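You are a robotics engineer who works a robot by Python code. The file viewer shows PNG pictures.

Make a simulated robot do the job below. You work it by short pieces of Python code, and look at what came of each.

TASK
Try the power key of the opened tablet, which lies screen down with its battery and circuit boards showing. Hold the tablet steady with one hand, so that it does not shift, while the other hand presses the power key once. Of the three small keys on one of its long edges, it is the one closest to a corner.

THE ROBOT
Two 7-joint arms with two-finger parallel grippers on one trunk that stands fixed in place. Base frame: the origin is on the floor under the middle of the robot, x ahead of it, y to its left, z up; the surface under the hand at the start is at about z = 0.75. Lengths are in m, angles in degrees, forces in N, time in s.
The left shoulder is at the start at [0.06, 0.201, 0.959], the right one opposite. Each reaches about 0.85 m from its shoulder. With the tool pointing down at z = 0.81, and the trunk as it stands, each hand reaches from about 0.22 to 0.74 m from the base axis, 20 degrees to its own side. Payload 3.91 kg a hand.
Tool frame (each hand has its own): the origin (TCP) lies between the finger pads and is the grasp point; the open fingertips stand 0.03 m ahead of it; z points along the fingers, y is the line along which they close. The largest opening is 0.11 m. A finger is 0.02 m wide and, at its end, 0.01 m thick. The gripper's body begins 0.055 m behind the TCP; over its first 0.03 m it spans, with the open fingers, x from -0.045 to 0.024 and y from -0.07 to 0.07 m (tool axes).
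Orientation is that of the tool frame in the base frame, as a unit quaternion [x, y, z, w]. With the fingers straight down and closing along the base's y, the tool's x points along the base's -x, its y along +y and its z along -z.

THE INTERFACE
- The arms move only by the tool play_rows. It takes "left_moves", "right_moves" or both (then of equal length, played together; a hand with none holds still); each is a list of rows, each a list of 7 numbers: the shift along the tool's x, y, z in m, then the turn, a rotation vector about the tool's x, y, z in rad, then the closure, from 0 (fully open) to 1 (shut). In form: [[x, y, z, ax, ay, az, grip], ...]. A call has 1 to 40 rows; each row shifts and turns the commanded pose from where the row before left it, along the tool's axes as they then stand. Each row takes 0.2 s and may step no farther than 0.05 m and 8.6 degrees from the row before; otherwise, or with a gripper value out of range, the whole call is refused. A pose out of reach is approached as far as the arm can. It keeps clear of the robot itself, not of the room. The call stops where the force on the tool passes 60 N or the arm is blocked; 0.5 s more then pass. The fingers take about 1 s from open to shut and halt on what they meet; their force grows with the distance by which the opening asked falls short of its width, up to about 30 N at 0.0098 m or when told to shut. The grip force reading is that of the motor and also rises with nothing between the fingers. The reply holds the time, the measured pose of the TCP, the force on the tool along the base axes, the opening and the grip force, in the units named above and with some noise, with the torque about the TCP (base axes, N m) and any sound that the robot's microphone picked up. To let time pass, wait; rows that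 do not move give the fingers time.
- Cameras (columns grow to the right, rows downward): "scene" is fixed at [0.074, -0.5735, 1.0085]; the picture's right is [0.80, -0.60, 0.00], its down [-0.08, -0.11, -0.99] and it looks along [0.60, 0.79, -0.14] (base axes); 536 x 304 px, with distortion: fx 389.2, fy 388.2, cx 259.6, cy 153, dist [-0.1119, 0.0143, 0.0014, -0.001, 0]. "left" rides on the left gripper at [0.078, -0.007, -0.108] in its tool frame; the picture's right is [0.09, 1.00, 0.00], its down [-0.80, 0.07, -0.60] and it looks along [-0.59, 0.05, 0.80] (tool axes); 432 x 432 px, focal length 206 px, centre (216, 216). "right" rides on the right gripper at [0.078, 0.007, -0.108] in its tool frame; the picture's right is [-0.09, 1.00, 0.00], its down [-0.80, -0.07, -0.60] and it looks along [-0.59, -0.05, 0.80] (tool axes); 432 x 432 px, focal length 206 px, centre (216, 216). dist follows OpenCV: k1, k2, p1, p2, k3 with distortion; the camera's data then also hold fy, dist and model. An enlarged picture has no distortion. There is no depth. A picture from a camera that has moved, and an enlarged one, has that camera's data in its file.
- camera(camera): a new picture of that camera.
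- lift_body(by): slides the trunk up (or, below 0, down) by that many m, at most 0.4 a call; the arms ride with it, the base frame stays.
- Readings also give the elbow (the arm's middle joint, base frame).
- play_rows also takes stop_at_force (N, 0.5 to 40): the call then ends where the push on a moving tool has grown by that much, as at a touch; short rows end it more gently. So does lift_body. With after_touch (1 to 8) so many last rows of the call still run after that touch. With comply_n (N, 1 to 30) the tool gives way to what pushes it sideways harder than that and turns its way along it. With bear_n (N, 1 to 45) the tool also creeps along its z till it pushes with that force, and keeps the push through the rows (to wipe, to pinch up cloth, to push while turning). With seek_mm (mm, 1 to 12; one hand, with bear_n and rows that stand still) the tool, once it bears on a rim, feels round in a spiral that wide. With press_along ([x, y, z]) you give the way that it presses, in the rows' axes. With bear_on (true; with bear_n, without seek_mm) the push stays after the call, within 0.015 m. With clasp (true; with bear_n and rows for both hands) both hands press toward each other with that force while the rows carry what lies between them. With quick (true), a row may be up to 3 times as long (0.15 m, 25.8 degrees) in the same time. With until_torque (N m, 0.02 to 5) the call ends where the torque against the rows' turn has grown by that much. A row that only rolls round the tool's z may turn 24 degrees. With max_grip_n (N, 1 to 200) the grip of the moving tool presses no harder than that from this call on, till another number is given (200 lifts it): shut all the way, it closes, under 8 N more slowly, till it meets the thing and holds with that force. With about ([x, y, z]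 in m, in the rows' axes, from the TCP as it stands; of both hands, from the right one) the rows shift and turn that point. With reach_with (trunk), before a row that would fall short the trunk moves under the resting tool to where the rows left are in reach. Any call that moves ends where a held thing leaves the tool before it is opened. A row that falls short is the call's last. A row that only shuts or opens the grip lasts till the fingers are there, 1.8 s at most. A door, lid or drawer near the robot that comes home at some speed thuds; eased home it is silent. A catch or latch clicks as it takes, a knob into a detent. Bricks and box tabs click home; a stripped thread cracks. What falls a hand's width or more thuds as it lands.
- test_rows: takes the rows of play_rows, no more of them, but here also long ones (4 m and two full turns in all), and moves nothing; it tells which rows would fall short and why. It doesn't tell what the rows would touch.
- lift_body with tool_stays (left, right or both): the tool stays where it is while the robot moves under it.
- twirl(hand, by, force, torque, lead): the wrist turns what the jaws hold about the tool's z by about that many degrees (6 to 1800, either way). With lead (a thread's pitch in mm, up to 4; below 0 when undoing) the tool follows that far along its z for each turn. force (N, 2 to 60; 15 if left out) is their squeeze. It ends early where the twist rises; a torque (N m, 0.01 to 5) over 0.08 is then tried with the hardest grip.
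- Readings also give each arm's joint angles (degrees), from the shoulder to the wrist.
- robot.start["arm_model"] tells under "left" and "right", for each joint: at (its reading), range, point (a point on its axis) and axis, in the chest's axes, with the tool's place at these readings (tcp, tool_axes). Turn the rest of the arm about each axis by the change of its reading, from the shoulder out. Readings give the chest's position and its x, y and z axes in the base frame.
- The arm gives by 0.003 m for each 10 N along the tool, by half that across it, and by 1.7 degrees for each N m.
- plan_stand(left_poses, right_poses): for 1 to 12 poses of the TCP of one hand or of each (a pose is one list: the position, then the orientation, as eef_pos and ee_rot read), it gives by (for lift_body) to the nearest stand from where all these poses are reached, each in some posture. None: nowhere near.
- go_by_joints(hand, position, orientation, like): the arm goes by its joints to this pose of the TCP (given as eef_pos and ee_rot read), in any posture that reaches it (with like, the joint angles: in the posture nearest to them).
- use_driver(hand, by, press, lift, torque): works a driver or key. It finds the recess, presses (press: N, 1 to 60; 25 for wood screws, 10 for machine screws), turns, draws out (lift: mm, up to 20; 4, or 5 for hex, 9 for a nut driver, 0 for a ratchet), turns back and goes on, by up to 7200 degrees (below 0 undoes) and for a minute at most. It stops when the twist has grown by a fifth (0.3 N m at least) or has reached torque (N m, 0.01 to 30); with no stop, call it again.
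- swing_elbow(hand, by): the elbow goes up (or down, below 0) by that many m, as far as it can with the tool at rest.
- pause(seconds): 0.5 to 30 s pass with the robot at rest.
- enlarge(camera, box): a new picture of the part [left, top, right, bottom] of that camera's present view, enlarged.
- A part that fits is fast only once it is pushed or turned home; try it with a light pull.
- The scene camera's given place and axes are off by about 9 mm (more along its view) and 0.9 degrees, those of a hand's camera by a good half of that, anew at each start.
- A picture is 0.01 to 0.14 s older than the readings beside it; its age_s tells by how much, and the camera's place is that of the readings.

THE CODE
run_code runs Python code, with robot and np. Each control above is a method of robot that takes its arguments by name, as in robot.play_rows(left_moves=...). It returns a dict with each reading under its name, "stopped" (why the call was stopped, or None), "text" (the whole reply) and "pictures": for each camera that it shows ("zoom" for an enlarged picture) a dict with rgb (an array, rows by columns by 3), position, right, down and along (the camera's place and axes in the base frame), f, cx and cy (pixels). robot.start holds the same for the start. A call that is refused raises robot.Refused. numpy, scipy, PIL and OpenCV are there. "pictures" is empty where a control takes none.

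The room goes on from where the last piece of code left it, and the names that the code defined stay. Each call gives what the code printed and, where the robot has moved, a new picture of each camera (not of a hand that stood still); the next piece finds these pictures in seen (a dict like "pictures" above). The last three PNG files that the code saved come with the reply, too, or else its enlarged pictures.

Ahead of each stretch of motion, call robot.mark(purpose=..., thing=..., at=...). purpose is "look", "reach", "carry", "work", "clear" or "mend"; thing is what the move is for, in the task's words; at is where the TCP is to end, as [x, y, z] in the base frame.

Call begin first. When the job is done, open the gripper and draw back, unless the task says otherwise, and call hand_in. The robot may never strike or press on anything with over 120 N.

Request:
begin()

```text
The code runs in /workdir/runs/start0.
time: 0.0
left_eef_pos: [0.4284, 0.2107, 0.9519]
left_ee_rot: [0.0, 1.0, 0.0, -0.001]
left_ft_force: [0.9, -0.1, 0.1]
left_moment: [-0.07, 0.0, 0.01]
left_width: 0.11
left_gripper_force: 0.0
left_joint angles: [-9.3, 15.4, 0.0, 100.3, -21.3, 69.0, 17.8]
left_elbow: [0.1478, 0.2992, 1.2681]
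right_eef_pos: [0.5697, -0.2277, 0.9561]
right_ee_rot: [0.001, 1.0, 0.0, -0.001]
right_ft_force: [0.1, -1.3, -0.1]
right_moment: [-0.02, 0.01, -0.02]
right_width: 0.1098
right_gripper_force: 0.1
right_joint angles: [-13.6, 38.0, -15.6, 65.3, -10.8, 78.3, 3.5]
right_elbow: [0.2617, -0.246, 1.2267]
trunk travel left (down, up): [-0.403, 0.187]
chest position: [0.003, -0.0001, 0.9593]
chest axes: [[1.0, 0.0, -0.002], [0.0, 1.0, -0.0001], [0.002, 0.0001, 1.0]]
at 0 s; pictures: scene, right, left
```

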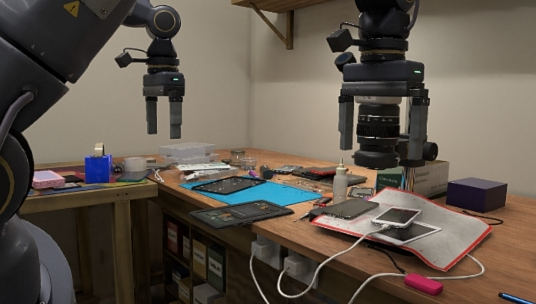

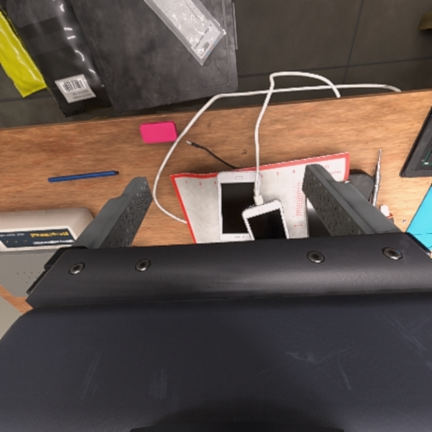

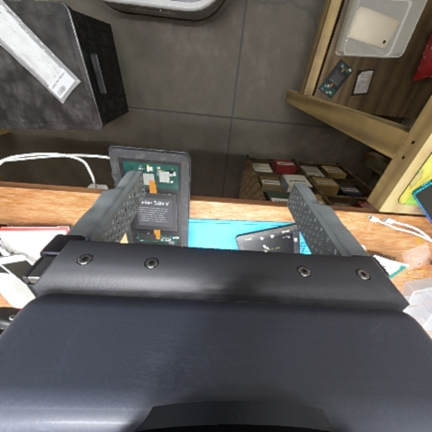

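```python
import pickle
from PIL import Image
print(robot.start.keys())
for k,v in robot.start['pictures'].items():
    print(k,{a:(b if a!='rgb' else b.shape) for a,b in v.items()})
print(robot.start['arm_model'])
r=robot.enlarge(camera='scene',box=[180,170,310,245])
z=r['pictures']['zoom']; print({a:(b if a!='rgb' else b.shape) for a,b in z.items()})
Image.fromarray(z['rgb']).save('z1.png'); zs=z
r=robot.enlarge(camera='left',box=[90,130,210,250])
z=r['pictures']['zoom']; print({a:(b if a!='rgb' else b.shape) for a,b in z.items()})
Image.fromarray(z['rgb']).save('z2.png'); zl=z
r=robot.enlarge(camera='right',box=[332,90,432,190])
z=r['pictures']['zoom']; print({a:(b if a!='rgb' else b.shape) for a,b in z.items()})
Image.fromarray(z['rgb']).save('z3.png'); zr=z
```

```text
dict_keys(['stopped', 'text', 'time', 'left_eef_pos', 'left_ee_rot', 'left_ft_force', 'left_moment', 'left_width', 'left_gripper_force', 'left_joint angles', 'left_elbow', 'right_eef_pos', 'right_ee_rot', 'right_ft_force', 'right_moment', 'right_width', 'right_gripper_force', 'right_joint angles', 'right_elbow', 'trunk travel left (down, up)', 'chest position', 'chest axes', 'pictures', 'arm_model'])
scene {'position': array([ 0.074 , -0.5735,  1.0085]), 'right': array([ 0.7973, -0.6036,  0.    ]), 'down': array([-0.0824, -0.1089, -0.9906]), 'along': array([ 0.5979,  0.7898, -0.1366]), 'f': 389.2, 'cx': 259.6, 'cy': 153.0, 'fy': 388.2, 'dist': array([-0.1119,  0.0143,  0.0014, -0.001 ,  0.    ]), 'model': 'radial', 'age_s': 0.026, 'rgb': (304, 536, 3)}
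right {'position': array([ 0.4922, -0.2206,  1.065 ]), 'right': array([ 8.90e-02,  9.96e-01, -5.00e-04]), 'down': array([ 0.8016, -0.0714,  0.5935]), 'along': array([ 0.5911, -0.0532, -0.8048]), 'f': 206.5, 'cx': 216.0, 'cy': 216.0, 'age_s': 0.039, 'rgb': (432, 432, 3)}
left {'position': array([0.3512, 0.203 , 1.0598]), 'right': array([-8.670e-02,  9.962e-01, -3.000e-04]), 'down': array([0.8018, 0.0699, 0.5935]), 'along': array([ 0.5913,  0.0512, -0.8049]), 'f': 206.5, 'cx': 216.0, 'cy': 216.0, 'age_s': 0.029, 'rgb': (432, 432, 3)}
{'left': {'at': [-9.3, 15.42, -0.03, 100.3, -21.26, 68.97, 17.78], 'range': [[-129.0, 129.0], [-84.0, 118.0], [-147.0, 147.0], [2.0, 152.0], [-164.0, 164.0], [-115.0, 115.0], [-172.0, 172.0]], 'point': [[0.0583, 0.1461, -0.1508], [0.058, 0.2013, 0.0004], [0.0845, 0.2307, 0.0937], [0.1461, 0.2994, 0.3116], [0.235, 0.2709, 0.2761], [0.4238, 0.2104, 0.2005], [0.424, 0.2104, 0.1305]], 'axis': [[-0.0019, 0.3428, 0.9394], [0.1624, 0.927, -0.338], [-0.2606, -0.2901, -0.9209], [0.1619, 0.9272, -0.3379], [-0.8899, 0.2852, 0.3561], [0.3055, 0.9522, 0.0011], [-0.0031, -0.0001, 1.0]], 'slides': [False, False, False, False, False, False, False], 'tcp': [0.4244, 0.2104, -0.0045], 'tool_axes': [[-1.0, 0.0002, -0.0031], [0.0002, 1.0, 0.0001], [0.0031, 0.0001, -1.0]]}, 'right': {'at': [-13.64, 37.98, -15.56, 65.34, -10.8, 78.3, 3.47], 'range': [[-129.0, 129.0], [-84.0, 118.0], [-147.0, 147.0], [2.0, 152.0], [-164.0, 164.0], [-115.0, 115.0], [-172.0, 172.0]], 'point': [[0.0583, -0.1463, -0.1509], [0.058, -0.2015, 0.0003], [0.1185, -0.2151, 0.0806], [0.2596, -0.2468, 0.2678], [0.3573, -0.2409, 0.2479], [0.5648, -0.2283, 0.2055], [0.565, -0.2284, 0.1355]], 'axis': [[0.0019, 0.343, -0.9394], [-0.2365, 0.9129, 0.3328], [0.5964, -0.1341, 0.7915], [-0.0221, 0.9828, 0.1831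], [0.9781, 0.0592, -0.1998], [-0.0605, 0.9982, -0.0004], [0.0032, -0.0002, -1.0]], 'slides': [False, False, False, False, False, False, False], 'tcp': [0.5654, -0.2284, 0.0005], 'tool_axes': [[-1.0, 0.0001, -0.0032], [0.0001, 1.0, -0.0003], [0.0032, -0.0002, -1.0]]}}
{'position': array([ 0.074 , -0.5735,  1.0085]), 'right': array([ 0.7973, -0.6036,  0.    ]), 'down': array([-0.0824, -0.1089, -0.9906]), 'along': array([ 0.5979,  0.7898, -0.1366]), 'f': 1567.2, 'cx': 327.3, 'cy': -68.6, 'age_s': 0.026, 'rgb': (306, 536, 3)}
{'position': array([0.3512, 0.203 , 1.0598]), 'right': array([-8.670e-02,  9.962e-01, -3.000e-04]), 'down': array([0.8018, 0.0699, 0.5935]), 'along': array([ 0.5913,  0.0512, -0.8049]), 'f': 743.3, 'cx': 453.6, 'cy': 309.6, 'age_s': 0.029, 'rgb': (432, 432, 3)}
{'position': array([ 0.4922, -0.2206,  1.065 ]), 'right': array([ 8.90e-02,  9.96e-01, -5.00e-04]), 'down': array([ 0.8016, -0.0714,  0.5935]), 'along': array([ 0.5911, -0.0532, -0.8048]), 'f': 892.0, 'cx': -501.1, 'cy': 544.3, 'age_s': 0.039, 'rgb': (432, 432, 3)}
at 0 s; pictures: z1.png, z2.png, z3.png
```

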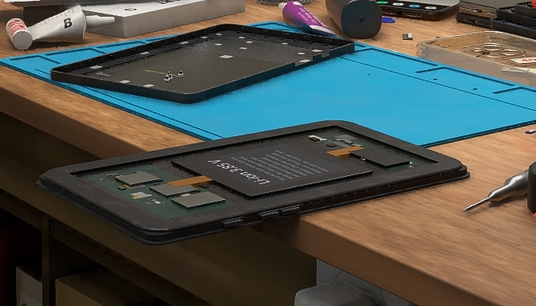

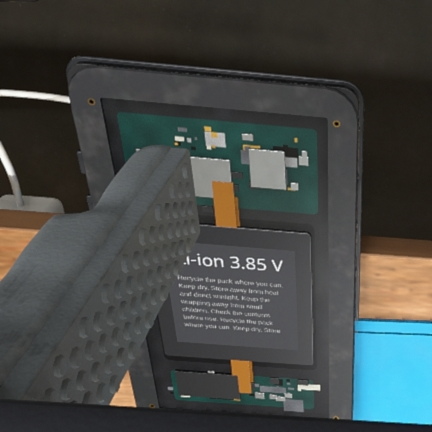

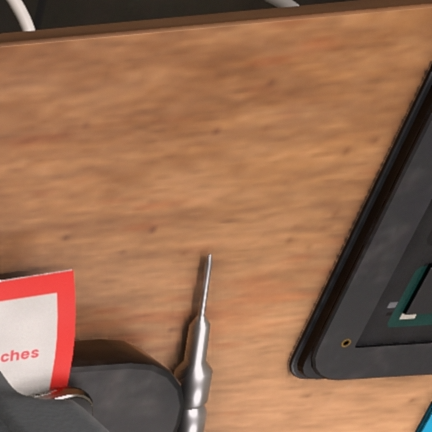

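```python
def zoom(cam,box,name,scale=2):
    r=robot.enlarge(camera=cam,box=box)
    z=r['pictures']['zoom']
    im=Image.fromarray(z['rgb']); im=im.resize((im.width*scale,im.height*scale),Image.LANCZOS); im.save(name)
    return z
zs2=zoom('scene',[185,195,265,240],'z1.png')
zs3=zoom('scene',[225,190,305,235],'z2.png')
zl2=zoom('left',[100,138,170,208],'z3.png')
```

```text
at 0 s; pictures: z1.png, z2.png, z3.png
```

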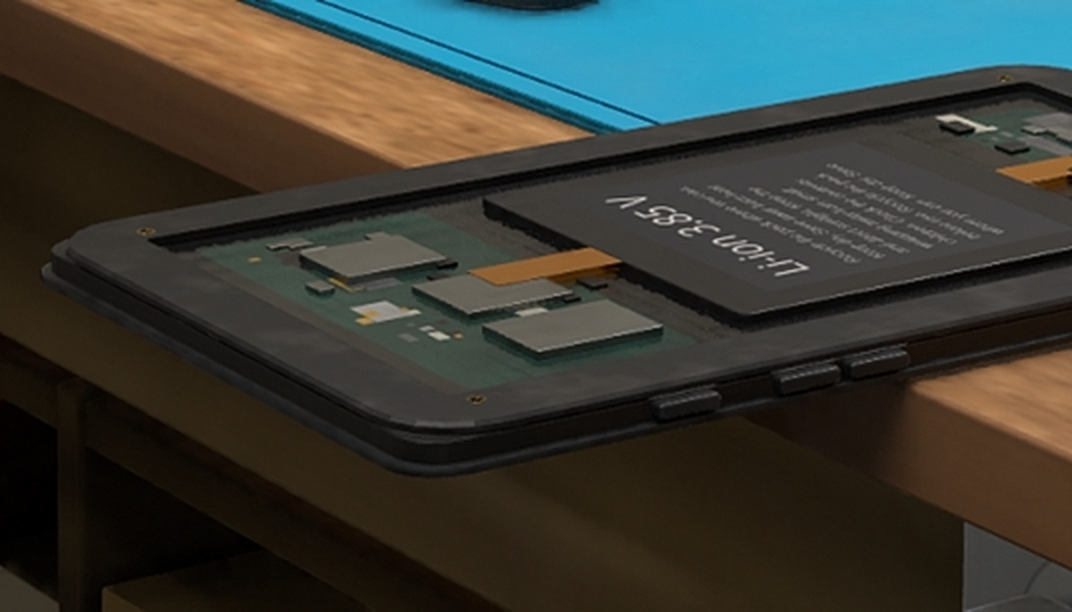

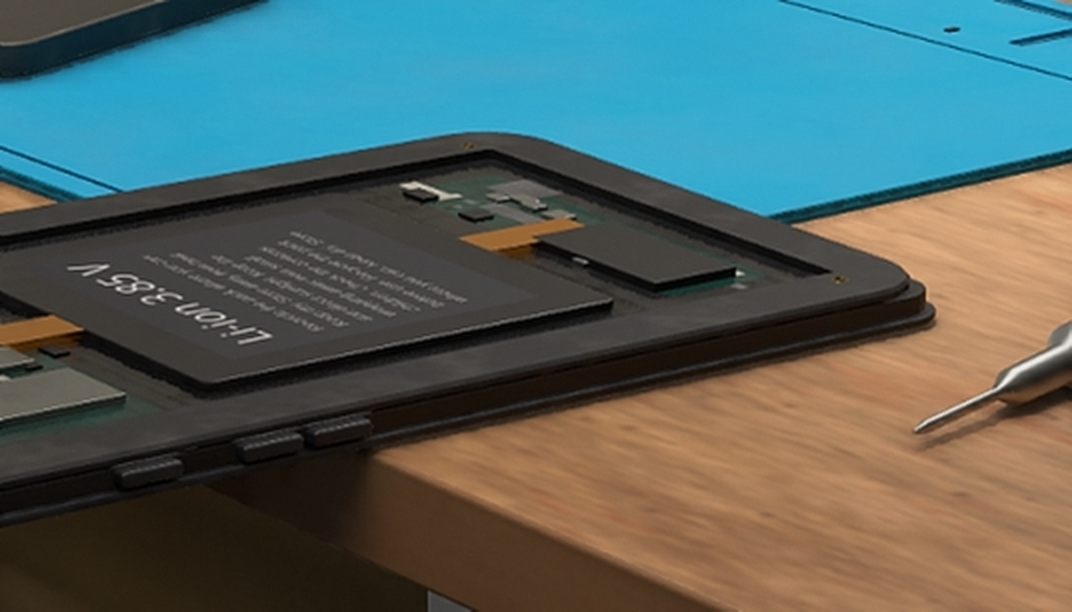

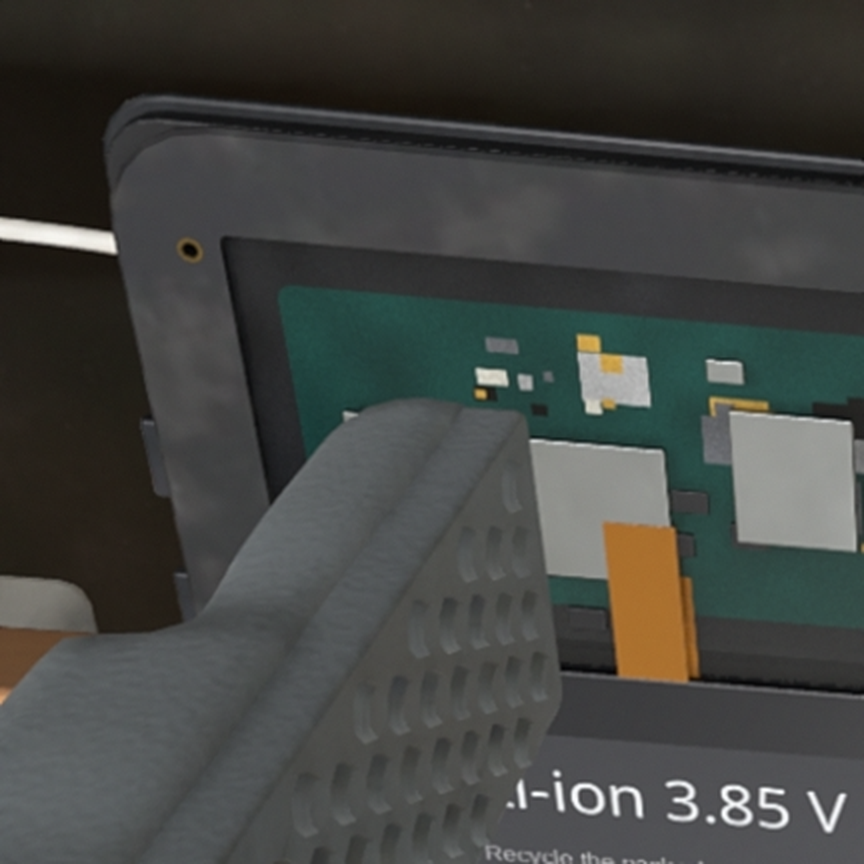

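```python
def ray(p,u,v):
    d=p['along']+p['right']*(u-p['cx'])/p['f']+p['down']*(v-p['cy'])/p.get('fy',p['f'])
    return np.array(p['position']),d/np.linalg.norm(d)
def tri(rs):
    A=np.zeros((3,3));b=np.zeros(3)
    for o,d in rs:
        M=np.eye(3)-np.outer(d,d);A+=M;b+=M@o
    x=np.linalg.solve(A,b)
    return x,[round(float(np.linalg.norm(np.cross(x-o,d))),4) for o,d in rs]
def onz(p,u,v,z):
    o,d=ray(p,u,v);return o+d*(z-o[2])/d[2]
def proj(p,X):
    d=np.array(X)-p['position'];zz=d@p['along']
    return np.array([p['cx']+p['f']*(d@p['right'])/zz,p['cy']+p.get('fy',p['f'])*(d@p['down'])/zz])
np.set_printoptions(precision=4,suppress=True)
print('A',tri([ray(zs2,238,199.5),ray(zl2,95,124.5)]))
print('B',tri([ray(zs2,73,116),ray(zl,336.5,123.5)]))
print('C',tri([ray(zs3,234.5,73),ray(zl,335,417)]))
print('D',tri([ray(zs3,419.5,139.5),ray(zl,153,405)]))
print('D',tri([ray(zs3,419.5,139.5),ray(zr,346,343)]))
print('D',tri([ray(zl,153,405),ray(zr,346,343)]))
print('key',tri([ray(zs2,345,203.5),ray(zl2,74,229)]))
for z in (0.75,0.76):
    print(z)
    print([onz(zl,*q,z) for q in [(91,101),(336.5,123.5),(335,417),(153,405)]])
    print(onz(zs2,238,199.5,z),onz(zs2,73,116,z),onz(zs3,234.5,73,z),onz(zs3,419.5,139.5,z))
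    print(onz(zr,346,343,z))
print('edge',onz(zs3,190,225,.75),onz(zs3,345,300,.75),onz(zs2,0,12,.75),onz(zl,432,255,.75),onz(zl,0,225,.75),onz(zr,0,45,.75),onz(zr,432,5,.75))
im=Image.fromarray(robot.start['pictures']['scene']['rgb']);im.resize((im.width*2,im.height*2),Image.LANCZOS).save('z1.png')
zs4=zoom('scene',[140,130,400,278],'z2.png')
zl3=zoom('left',[0,100,320,420],'z3.png')
```

```text
A (array([0.4688, 0.0684, 0.7638]), [0.0069, 0.0069])
B (array([0.4675, 0.1679, 0.7663]), [0.0079, 0.0079])
C (array([0.639 , 0.165 , 0.7656]), [0.0052, 0.0052])
D (array([0.6421, 0.0662, 0.7627]), [0.0047, 0.0047])
D (array([0.6565, 0.0846, 0.7514]), [0.0018, 0.0018])
D (array([0.6466, 0.0654, 0.7675]), [0.0021, 0.0021])
key (array([0.4986, 0.056 , 0.7602]), [0.0068, 0.0068])
0.75
[array([0.4815, 0.0581, 0.75  ]), array([0.4825, 0.163 , 0.75  ]), array([0.6618, 0.1609, 0.75  ]), array([0.6613, 0.0573, 0.75  ])]
[0.4796 0.0977 0.75  ] [0.4814 0.2101 0.75  ] [0.6628 0.2023 0.75  ] [0.66   0.0911 0.75  ]
[0.6581 0.0842 0.75  ]
0.76
[array([0.4773, 0.0628, 0.76  ]), array([0.4783, 0.1642, 0.76  ]), array([0.6518, 0.1623, 0.76  ]), array([0.6513, 0.062 , 0.76  ])]
[0.4639 0.0717 0.76  ] [0.4656 0.1798 0.76  ] [0.6401 0.1723 0.76  ] [0.6374 0.0654 0.76  ]
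[0.6529 0.0745 0.76  ]
edge [0.5397 0.0632 0.75  ] [ 0.5349 -0.0191  0.75  ] [0.5268 0.3584 0.75  ] [0.5465 0.2092 0.75  ] [0.5476 0.0024 0.75  ] [ 0.5455 -0.0693  0.75  ] [0.5462 0.0586 0.75  ]
at 0 s; pictures: z1.png, z2.png, z3.png
```

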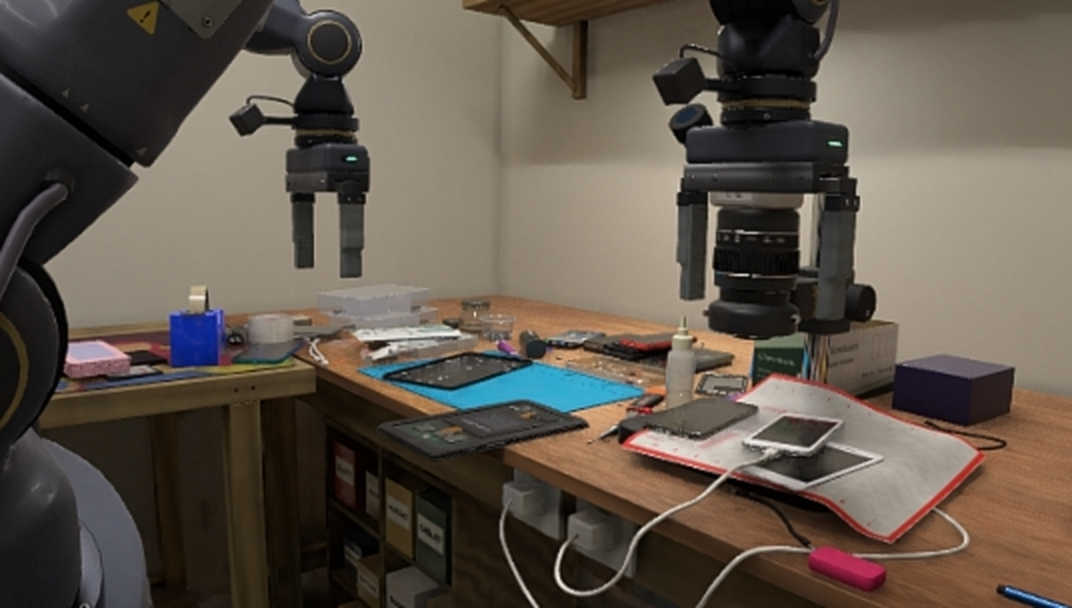

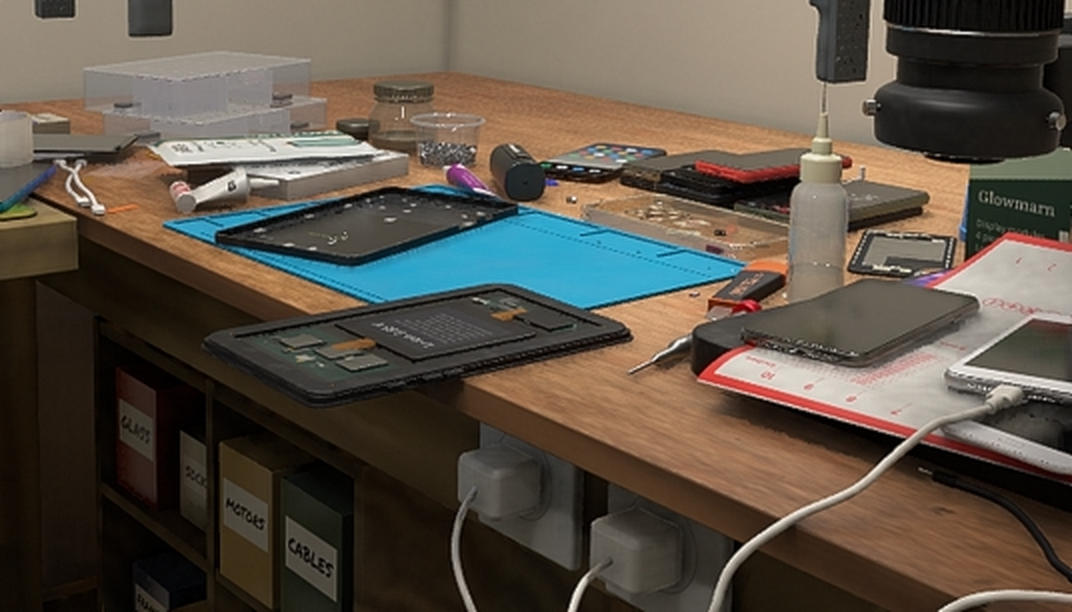

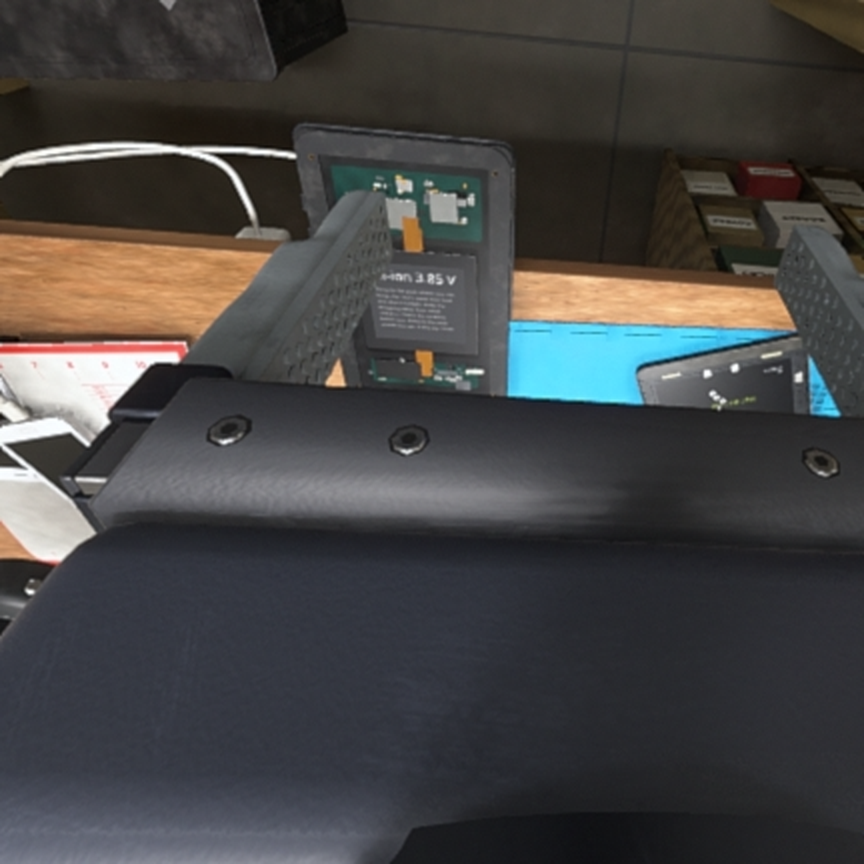

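```python
zf1=zoom('scene',[325,85,445,175],'z1.png')
zf2=zoom('scene',[105,40,225,145],'z2.png')
zf3=zoom('right',[70,160,170,260],'z3.png')
```

```text
at 0 s; pictures: z1.png, z2.png, z3.png
```

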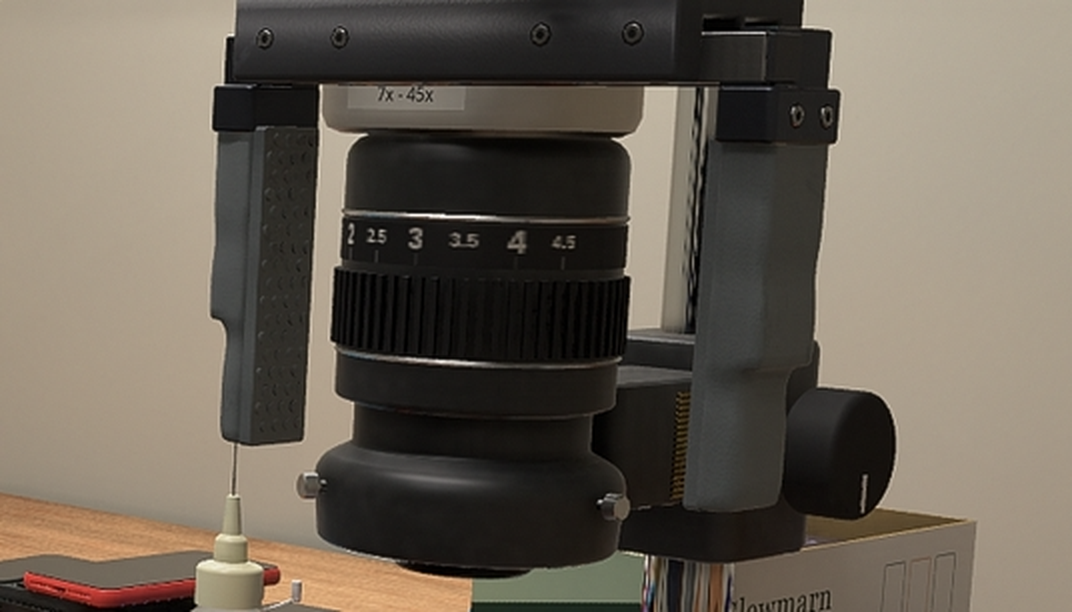

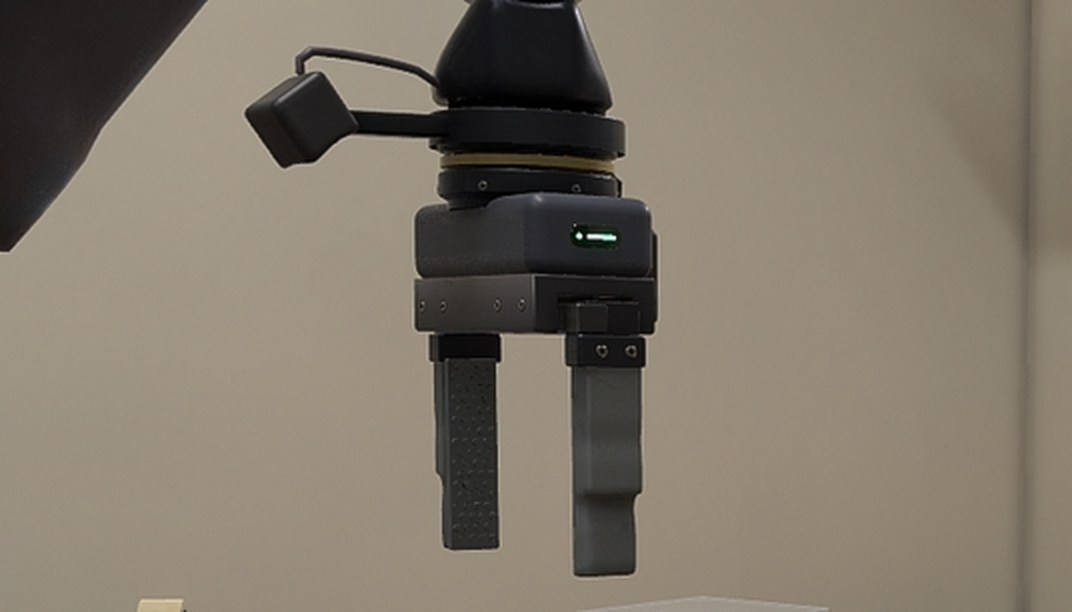

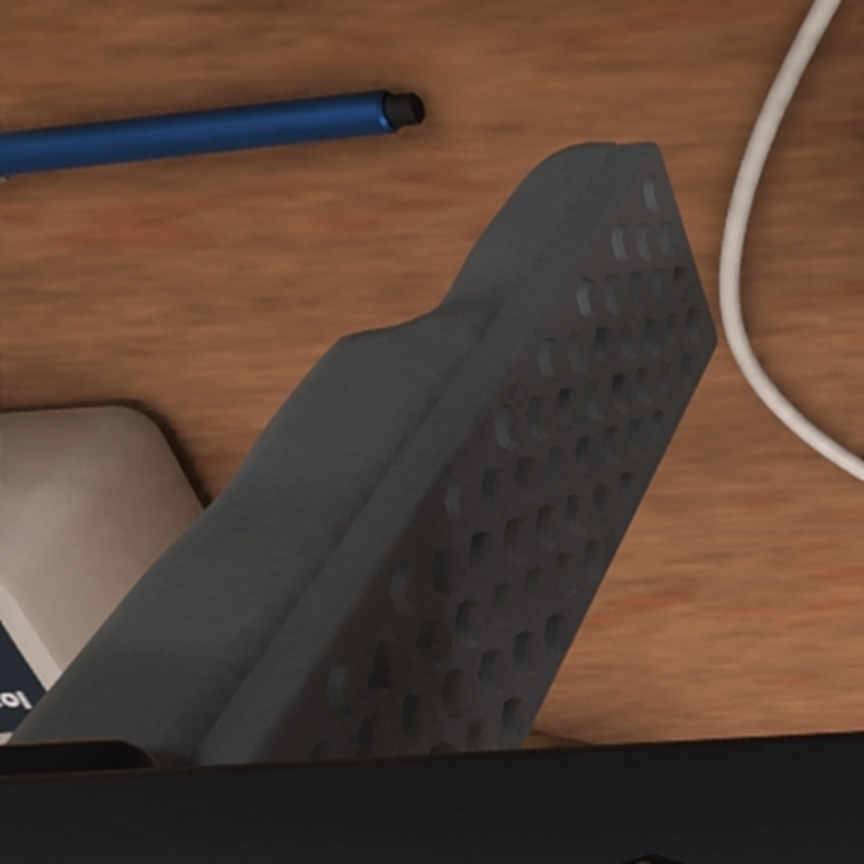

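```python
zf4=zoom('right',[280,140,380,240],'z1.png')
zf5=zoom('left',[270,160,350,240],'z2.png')
zl4=zoom('left',[125,185,197,257],'z3.png')
from scipy.spatial.transform import Rotation as Ro, Slerp
S=robot.start
def T(r,h): return np.array(r[h+'_eef_pos']),Ro.from_quat(r[h+'_ee_rot']).as_matrix()
for h,zz in (('right',[zf3,zf4,zf1]),('left',[zl2,zf5,zf2])):
    p,R=T(S,h)
    for q in ([.01,-.055,.03],[-.01,-.055,.03],[.01,.055,.03],[-.01,.055,.03]):
        print(h,q,[2*proj(z,p+R@q) for z in zz])
```

```text
right [0.01, -0.055, 0.03] [array([618.9779, 207.0983]), array([-1195.4221,   379.8983]), array([709.992 , 512.2694])]
right [-0.01, -0.055, 0.03] [array([683.2814, 398.094 ]), array([-1131.1186,   570.894 ]), array([762.8963, 503.6533])]
right [0.01, 0.055, 0.03] [array([1905.0228,  104.6489]), array([ 90.6228, 277.4489]), array([292.044 , 455.8258])]
right [-0.01, 0.055, 0.03] [array([1876.909 ,  309.9763]), array([ 62.509 , 482.7763]), array([345.5572, 449.468 ])]
left [0.01, -0.055, 0.03] [array([522.4322, 424.6539]), array([-1378.8879,   133.9275]), array([623.7054, 596.7215])]
left [-0.01, -0.055, 0.03] [array([562.1797, 719.3792]), array([-1344.1092,   391.8092]), array([673.9415, 593.2444])]
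left [0.01, 0.055, 0.03] [array([2370.5237,  571.688 ]), array([238.174 , 262.5808]), array([503.413 , 572.8742])]
left [-0.01, 0.055, 0.03] [array([2276.7018,  845.8794]), array([156.0808, 502.4956]), array([550.3713, 570.0553])]
at 0 s; pictures: z1.png, z2.png, z3.png
```

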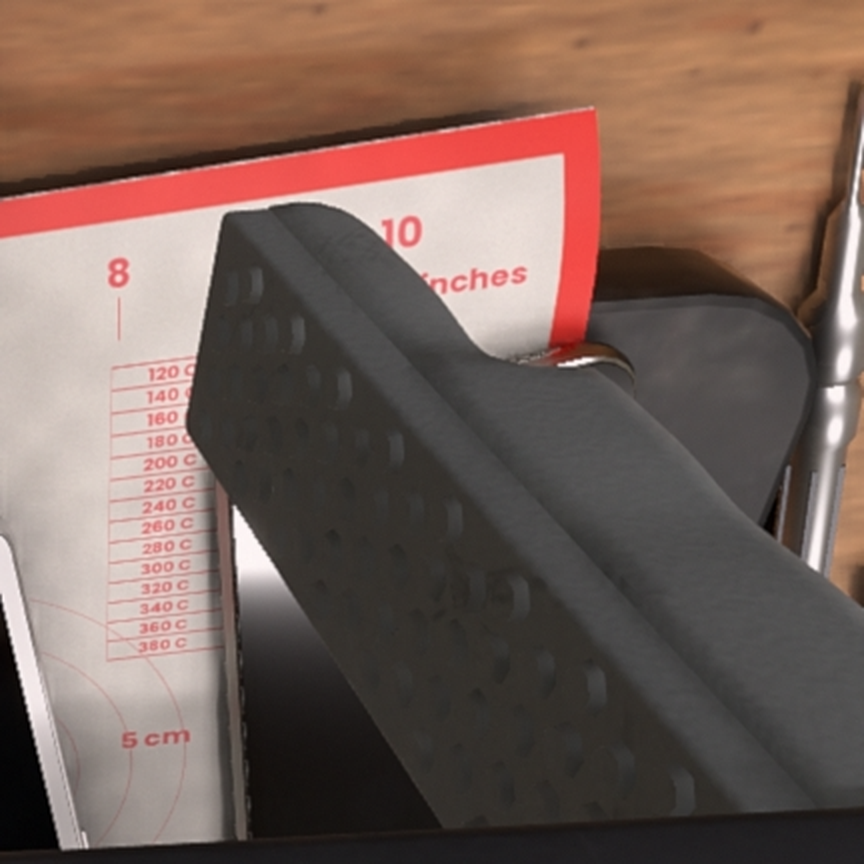

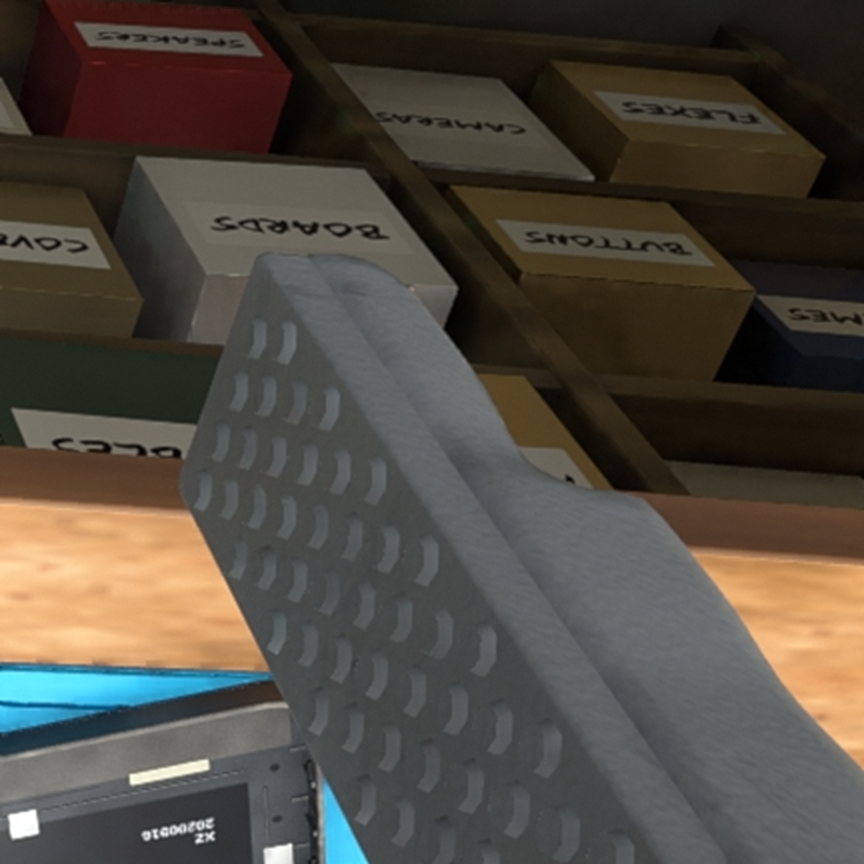

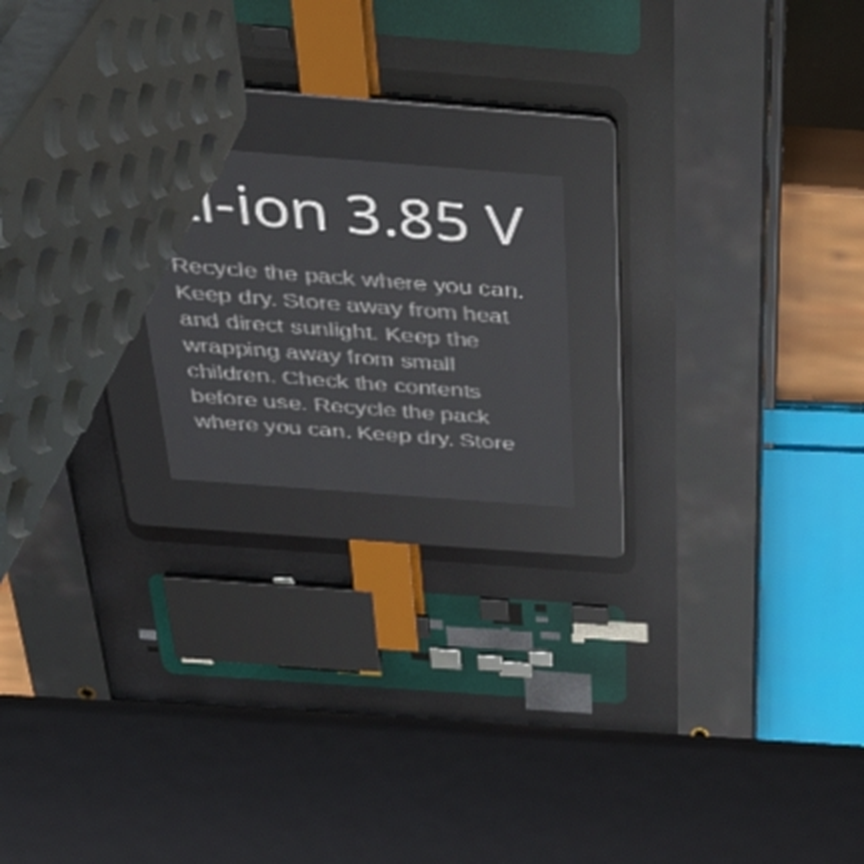

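```python
from scipy.optimize import least_squares
def corr(p,e):
    Rc=np.array([p['right'],p['down'],p['along']]).T
    R2=Rc@Ro.from_rotvec(e[3:6]).as_matrix()
    q=dict(p);q['position']=np.array(p['position'])+Rc@e[:3];q['right'],q['down'],q['along']=R2.T
    return q
obs=[] # cam,pic,name,u,v (in pic px), sigma
def add(c,p,n,u,v,s=2,sig=1.0): obs.append((c,p,n,u/s,v/s,sig))
def tip(r,h,sx,sy): 
    p,R=T(r,h);return ('tip',p,R,sx,sy,r[h+'_width']/2)
add('scene',zs2,'A',476,399);add('scene',zs2,'B',146,232);add('scene',zs2,'C',1005,78);add('scene',zs3,'C',469,146);add('scene',zs3,'D',839,279)
add('left',zl2,'A',190,249);add('left',zl,'B',336.5,123.5,1);add('left',zl4,'C',700,734);add('left',zl4,'D',87,692)
add('right',zr,'D',346,343,1)
add('scene',zs3,'sd',916,431);add('right',zr,'sd',210,255,1)
add('scene',zs2,'k0',663,404,sig=3);add('left',zl2,'k0',141,421,sig=3)
add('scene',zs2,'k1',720,394,sig=3);add('left',zl2,'k1',157,495,sig=3)
add('scene',zs2,'bt',484,198,sig=2);add('left',zl4,'bt',616,118,sig=2)
add('scene',zs2,'f1',470,271,sig=2);add('left',zl2,'f1',676,527,sig=2)
add('scene',zs2,'f2',497,285,sig=2);add('left',zl2,'f2',604,522,sig=2)
add('right',zf3,tip(S,'right',1,-1),657,143,sig=2);add('right',zf3,tip(S,'right',-1,-1),717,343,sig=2)
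add('right',zf4,tip(S,'right',1,1),223,212,sig=2);add('right',zf4,tip(S,'right',-1,1),186,428,sig=2)
add('left',zl2,tip(S,'left',1,-1),526,413,sig=2);add('left',zl2,tip(S,'left',-1,-1),562,705,sig=3)
add('left',zf5,tip(S,'left',1,1),258,253,sig=2);add('left',zf5,tip(S,'left',-1,1),179,490,sig=2)
add('scene',zf1,tip(S,'right',1,1),252,444,sig=2);add('scene',zf1,tip(S,'right',-1,1),303,441,sig=2);add('scene',zf1,tip(S,'right',1,-1),684,507,sig=2)
add('scene',zf2,tip(S,'left',1,1),450,549,sig=2);add('scene',zf2,tip(S,'left',-1,1),498,547,sig=2);add('scene',zf2,tip(S,'left',1,-1),574,574,sig=2)
extra=[]
def BA(verbose=True):
    names=sorted({o[2] for o in obs if isinstance(o[2],str)})
    P0=[]
    for n in names:
        o=[o for o in obs if isinstance(o[2],str) and o[2]==n][0]
        P0.append(onz(o[1],o[3],o[4],.76))
    x0=np.r_[np.zeros(21),np.ravel(P0)]
    ci={'scene':0,'left':6,'right':12}
    def f(x):
        P=dict(zip(names,x[21:].reshape(-1,3)));res=[]
        for c,p,n,u,v,s in obs:
            if isinstance(n,str):X=P[n]
            else: X=n[1]+n[2]@np.array([n[3]*(.01+x[18]),n[4]*(n[5]+x[19]),.03+x[20]])
            res+=list((proj(corr(p,x[ci[c]:ci[c]+6]),X)-[u,v])/s)
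        res+=list(x[0:3]/.007)+list(x[3:6]/.012)
        for k in(6,12):res+=list(x[k:k+3]/.004)+list(x[k+3:k+6]/.007)
        res+=list(x[18:21]/.0007)
        res+=list((P['A']+P['C']-P['B']-P['D'])/.0002)
        res.append((P['B']-P['A'])@(P['D']-P['A'])/.17/.0002)
        for g in extra:res+=list(np.atleast_1d(g(P)))
        return np.array(res)
    s=least_squares(f,x0,x_scale=.001,loss='soft_l1')
    x=s.x;C=np.linalg.inv(s.jac.T@s.jac);sd=np.sqrt(np.diag(C))
    E={c:x[k:k+6] for c,k in ci.items()};P=dict(zip(names,x[21:].reshape(-1,3)))
    if verbose:
        print(E,x[18:21])
        for i,n in enumerate(names):print(n,P[n],sd[21+3*i:24+3*i])
        print(np.round(s.fun[:2*len(obs)],1))
    return E,P
E,P=BA()
c=lambda cam,p:corr(p,E[cam])
zt=P['sd'][2]
for z in (.748,.75,.752):
  print('edge',onz(c('scene',zs3),190,225,z),onz(c('scene',zs3),345,300,z),onz(c('scene',zs2),0,12,z),onz(c('left',zl4),400,93,z),onz(c('right',zr),0,45,z),onz(c('right',zr),432,5,z))
```

```text
{'scene': array([ 0.0043,  0.0049,  0.0161,  0.0007,  0.0139, -0.0165]), 'left': array([-0.0013,  0.0006,  0.0005, -0.0014,  0.0028,  0.0011]), 'right': array([-0.0053,  0.0044,  0.0093,  0.004 , -0.0072, -0.009 ])} [-0.0003  0.0005 -0.0001]
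A [0.4798 0.0614 0.7571] [0.001  0.0011 0.0011]
B [0.4807 0.1637 0.7573] [0.0009 0.001  0.0012]
C [0.6568 0.1623 0.7573] [0.0013 0.0013 0.0018]
D [0.6559 0.06   0.7571] [0.0013 0.0014 0.0017]
bt [0.537  0.151  0.7566] [0.0012 0.0012 0.0015]
f1 [0.5131 0.117  0.7567] [0.0011 0.0011 0.0013]
f2 [0.5128 0.1079 0.757 ] [0.001  0.0011 0.0013]
k0 [0.5047 0.0495 0.7548] [0.0012 0.0013 0.0014]
k1 [0.5151 0.0493 0.7546] [0.0012 0.0014 0.0014]
sd [0.6216 0.004  0.752 ] [0.0012 0.0011 0.0015]
[ 0.3 -0.1  0.  -0.1  0.   0.1 -0.1 -0.1  0.4 -0.1  0.1 -0.2  0.1 -0.1
 -0.1 -0.1  0.2  0.1  0.  -0.3 -0.2 -0.1 -0.1  0.1 -0.1  0.1 -0.   0.1
  0.1 -0.1  0.  -0.1 -0.6  0.3 -0.2  0.5 -0.4  0.2 -0.1  0.3  0.1 -0.1
  0.  -0.1 -0.2 -0.3  0.4  0.1  0.3  0.  -0.4  0.5 -0.3  0.3  0.2 -0.4
  0.4  0.3 -0.3 -0.4  0.1  0.4  0.6 -0.1 -0.6  0.1  0.2  0.1 -0.1  0.1
 -0.3  0.1]
edge [0.5549 0.0533 0.748 ] [ 0.5507 -0.0257  0.748 ] [0.5399 0.3319 0.748 ] [0.5512 0.1766 0.748 ] [ 0.5513 -0.0808  0.748 ] [0.5514 0.044  0.748 ]
edge [0.5512 0.0485 0.75  ] [ 0.5471 -0.03    0.75  ] [0.5363 0.3249 0.75  ] [0.5499 0.1767 0.75  ] [ 0.551  -0.0817  0.75  ] [0.5511 0.0423 0.75  ]
edge [0.5475 0.0436 0.752 ] [ 0.5434 -0.0342  0.752 ] [0.5327 0.3178 0.752 ] [0.5487 0.1769 0.752 ] [ 0.5507 -0.0826  0.752 ] [0.5508 0.0406 0.752 ]
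at 0 s; pictures: none, as the robot has not moved
```

```python
zt=.7572
L4=c('left',zl4);L2=c('left',zl2);S2=c('scene',zs2);S3=c('scene',zs3)
for n,p,u,v in [('left inner',L4,677,400),('left outer',L4,761,400),('left lip',L4,777,400),('right inner',L4,88,580),('right outer',L4,5,580),('inner cornerA',L2,221,237),('outer r',L2,152,420),('key out',L2,140,421),('key out2',L2,157,495),('vol',L2,174,573),('near edge',L2,400,118)]:
    print(n,onz(p,u/2,v/2,zt))
def ony(p,u,v,y):
    o,d=ray(p,u,v);return o+d*(y-o[1])/d[1]
for n,u,v in [('k tl',663,404),('k bl',663,420),('k tr',720,394),('k br',720,409),('v1 l',783,381),('v1 r',840,371),('v2 l',852,366),('v2 r',908,356)]:
    print(n,ony(S2,u/2,v/2,.0494))
print(onz(S3,490/2,149/2,zt),onz(S3,832/2,271/2,zt),onz(S3,700/2,194/2,zt))
zk=zoom('scene',[222,214,262,237],'z1.png')
zm=zoom('scene',[300,0,536,230],'z2.png')
```

```text
left inner [0.5856 0.1593 0.7572]
left outer [0.5845 0.1721 0.7572]
left lip [0.5843 0.1745 0.7572]
right inner [0.6305 0.064  0.7572]
right outer [0.6316 0.0506 0.7572]
inner cornerA [0.478  0.0655 0.7572]
outer r [0.5032 0.0521 0.7572]
key out [0.5035 0.0506 0.7572]
key out2 [0.5138 0.0506 0.7572]
vol [0.5252 0.0505 0.7572]
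near edge [0.4614 0.0894 0.7572]
k tl [0.5048 0.0494 0.7549]
k bl [0.5048 0.0494 0.7524]
k tr [0.5151 0.0494 0.7545]
k br [0.5151 0.0494 0.7522]
v1 l [0.5266 0.0494 0.7544]
v1 r [0.5373 0.0494 0.754 ]
v2 l [0.5395 0.0494 0.7543]
v2 r [0.5502 0.0494 0.754 ]
[0.6588 0.1585 0.7572] [0.6576 0.0639 0.7572] [0.6707 0.1135 0.7572]
at 0 s; pictures: z1.png, z2.png
```

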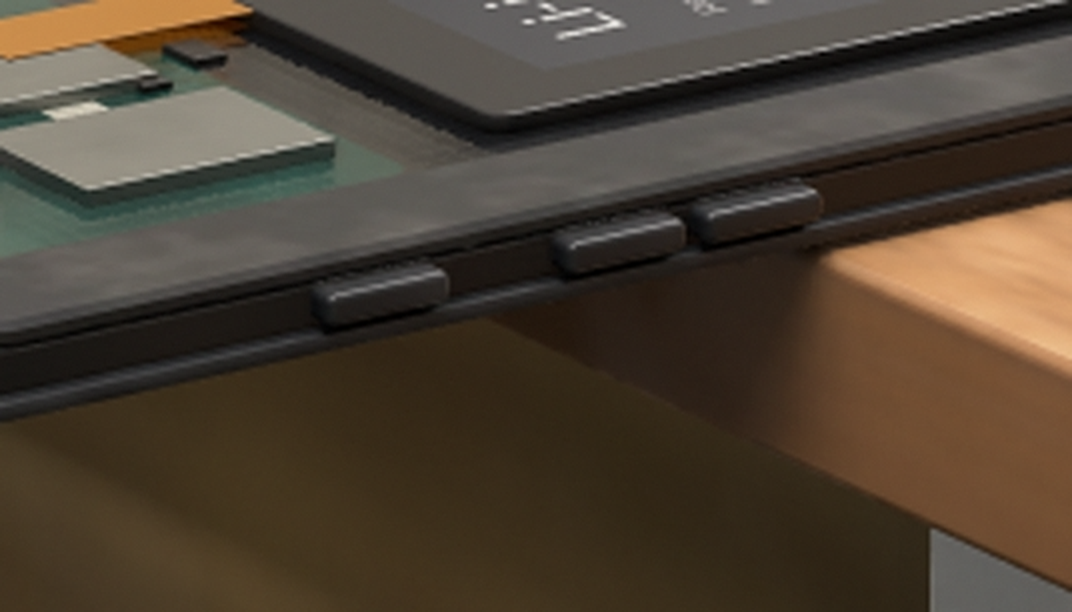

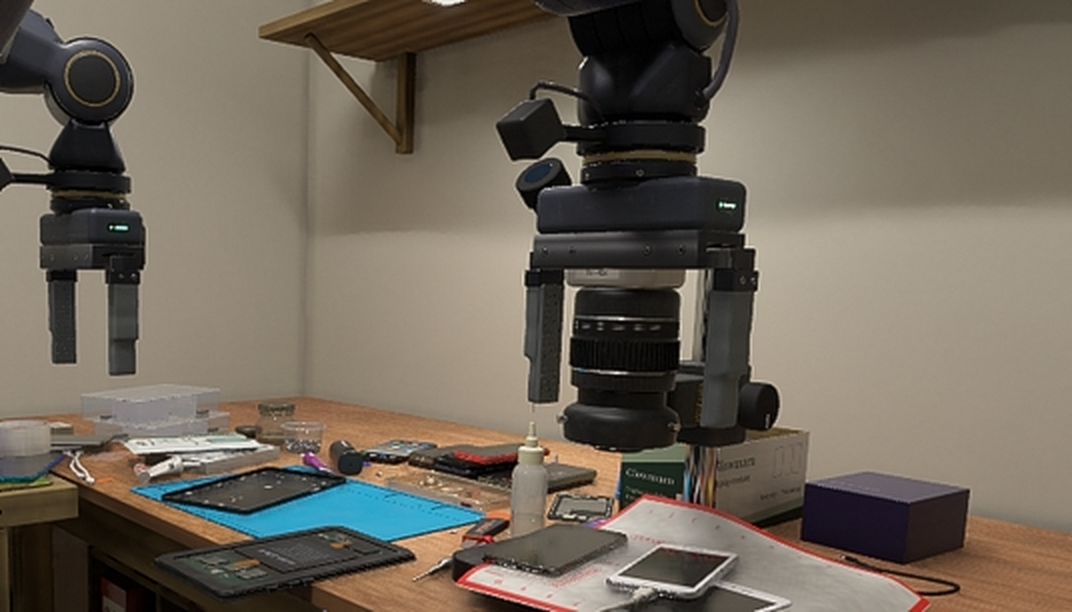

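```python
def Rz(a): return Ro.from_euler('z',a,degrees=True).as_matrix()
Rdown=np.array([[-1,0,0],[0,1,0],[0,0,-1.]])
RL=Rz(-.45)@Rdown
def Rpress(psi):
    s,c_=np.sin(np.radians(psi)),np.cos(np.radians(psi))
    z=np.array([s,c_,0]);x=np.array([-c_,s,0]);return np.array([x,np.cross(z,x),z]).T
def rows_from(p,R,poses,grips):
    rows=[]
    for (q,Q),g in zip(poses,grips):
        rows.append([*map(float,R.T@(q-p)),*map(float,Ro.from_matrix(R.T@Q).as_rotvec()),float(g)]);p,R=q,Q
    return rows
def bez(ps,t):
    ps=[np.array(p,float) for p in ps]
    while len(ps)>1: ps=[a*(1-t)+b*t for a,b in zip(ps,ps[1:])]
    return ps[0]
def path(ps,R0,R1,n):
    sl=Slerp([0,1],Ro.from_matrix([R0,R1]));ts=[(1-np.cos(np.pi*(i+1)/n))/2 for i in range(n)]
    return [(bez(ps,t),sl(t).as_matrix()) for t in ts],ts
key=np.array([.510,.0494,.7537])
pR,R0=T(S,'right');pL,L0=T(S,'left')
for psi in (25,30,40):
    RR=Rpress(psi)
    pre=key-np.array([0,.02,0])-RR@np.array([.01,0,.03])
    po,ts=path([pR,pR+[-.06,.04,-.02],pre+[-.03,-.07,.02],pre],R0,RR,20)
    rr=rows_from(pR,R0,po,np.minimum(1,np.arange(1,21)/10))
    hl=np.array([.588,.1117,.802])
    pl,ts=path([pL,pL+[.08,-.05,-.02],hl+[0,0,.07],hl],L0,RL,20)
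    lr=rows_from(pL,L0,pl,[.1]*20)
    print(psi,pre,robot.test_rows(left_moves=lr,right_moves=rr)['text'])
    print(robot.plan_stand(left_poses=[[*hl,*Ro.from_matrix(RL).as_quat()]],right_poses=[[*pre,*Ro.from_matrix(RR).as_quat()]])['text'])
zc1=zoom('scene',[230,190,430,304],'z1.png')
zc2=zoom('right',[180,0,420,240],'z2.png')
zc3=zoom('left',[0,0,220,220],'z3.png')
```

```text
25 [ 0.5064 -0.002   0.7537] every row is in reach
by: 0.0
30 [ 0.5037 -0.0016  0.7537] every row is in reach
by: 0.0
40 [ 0.4984 -0.      0.7537] every row is in reach
by: 0.0
at 0 s; pictures: scene, z1.png, z2.png, z3.png
```

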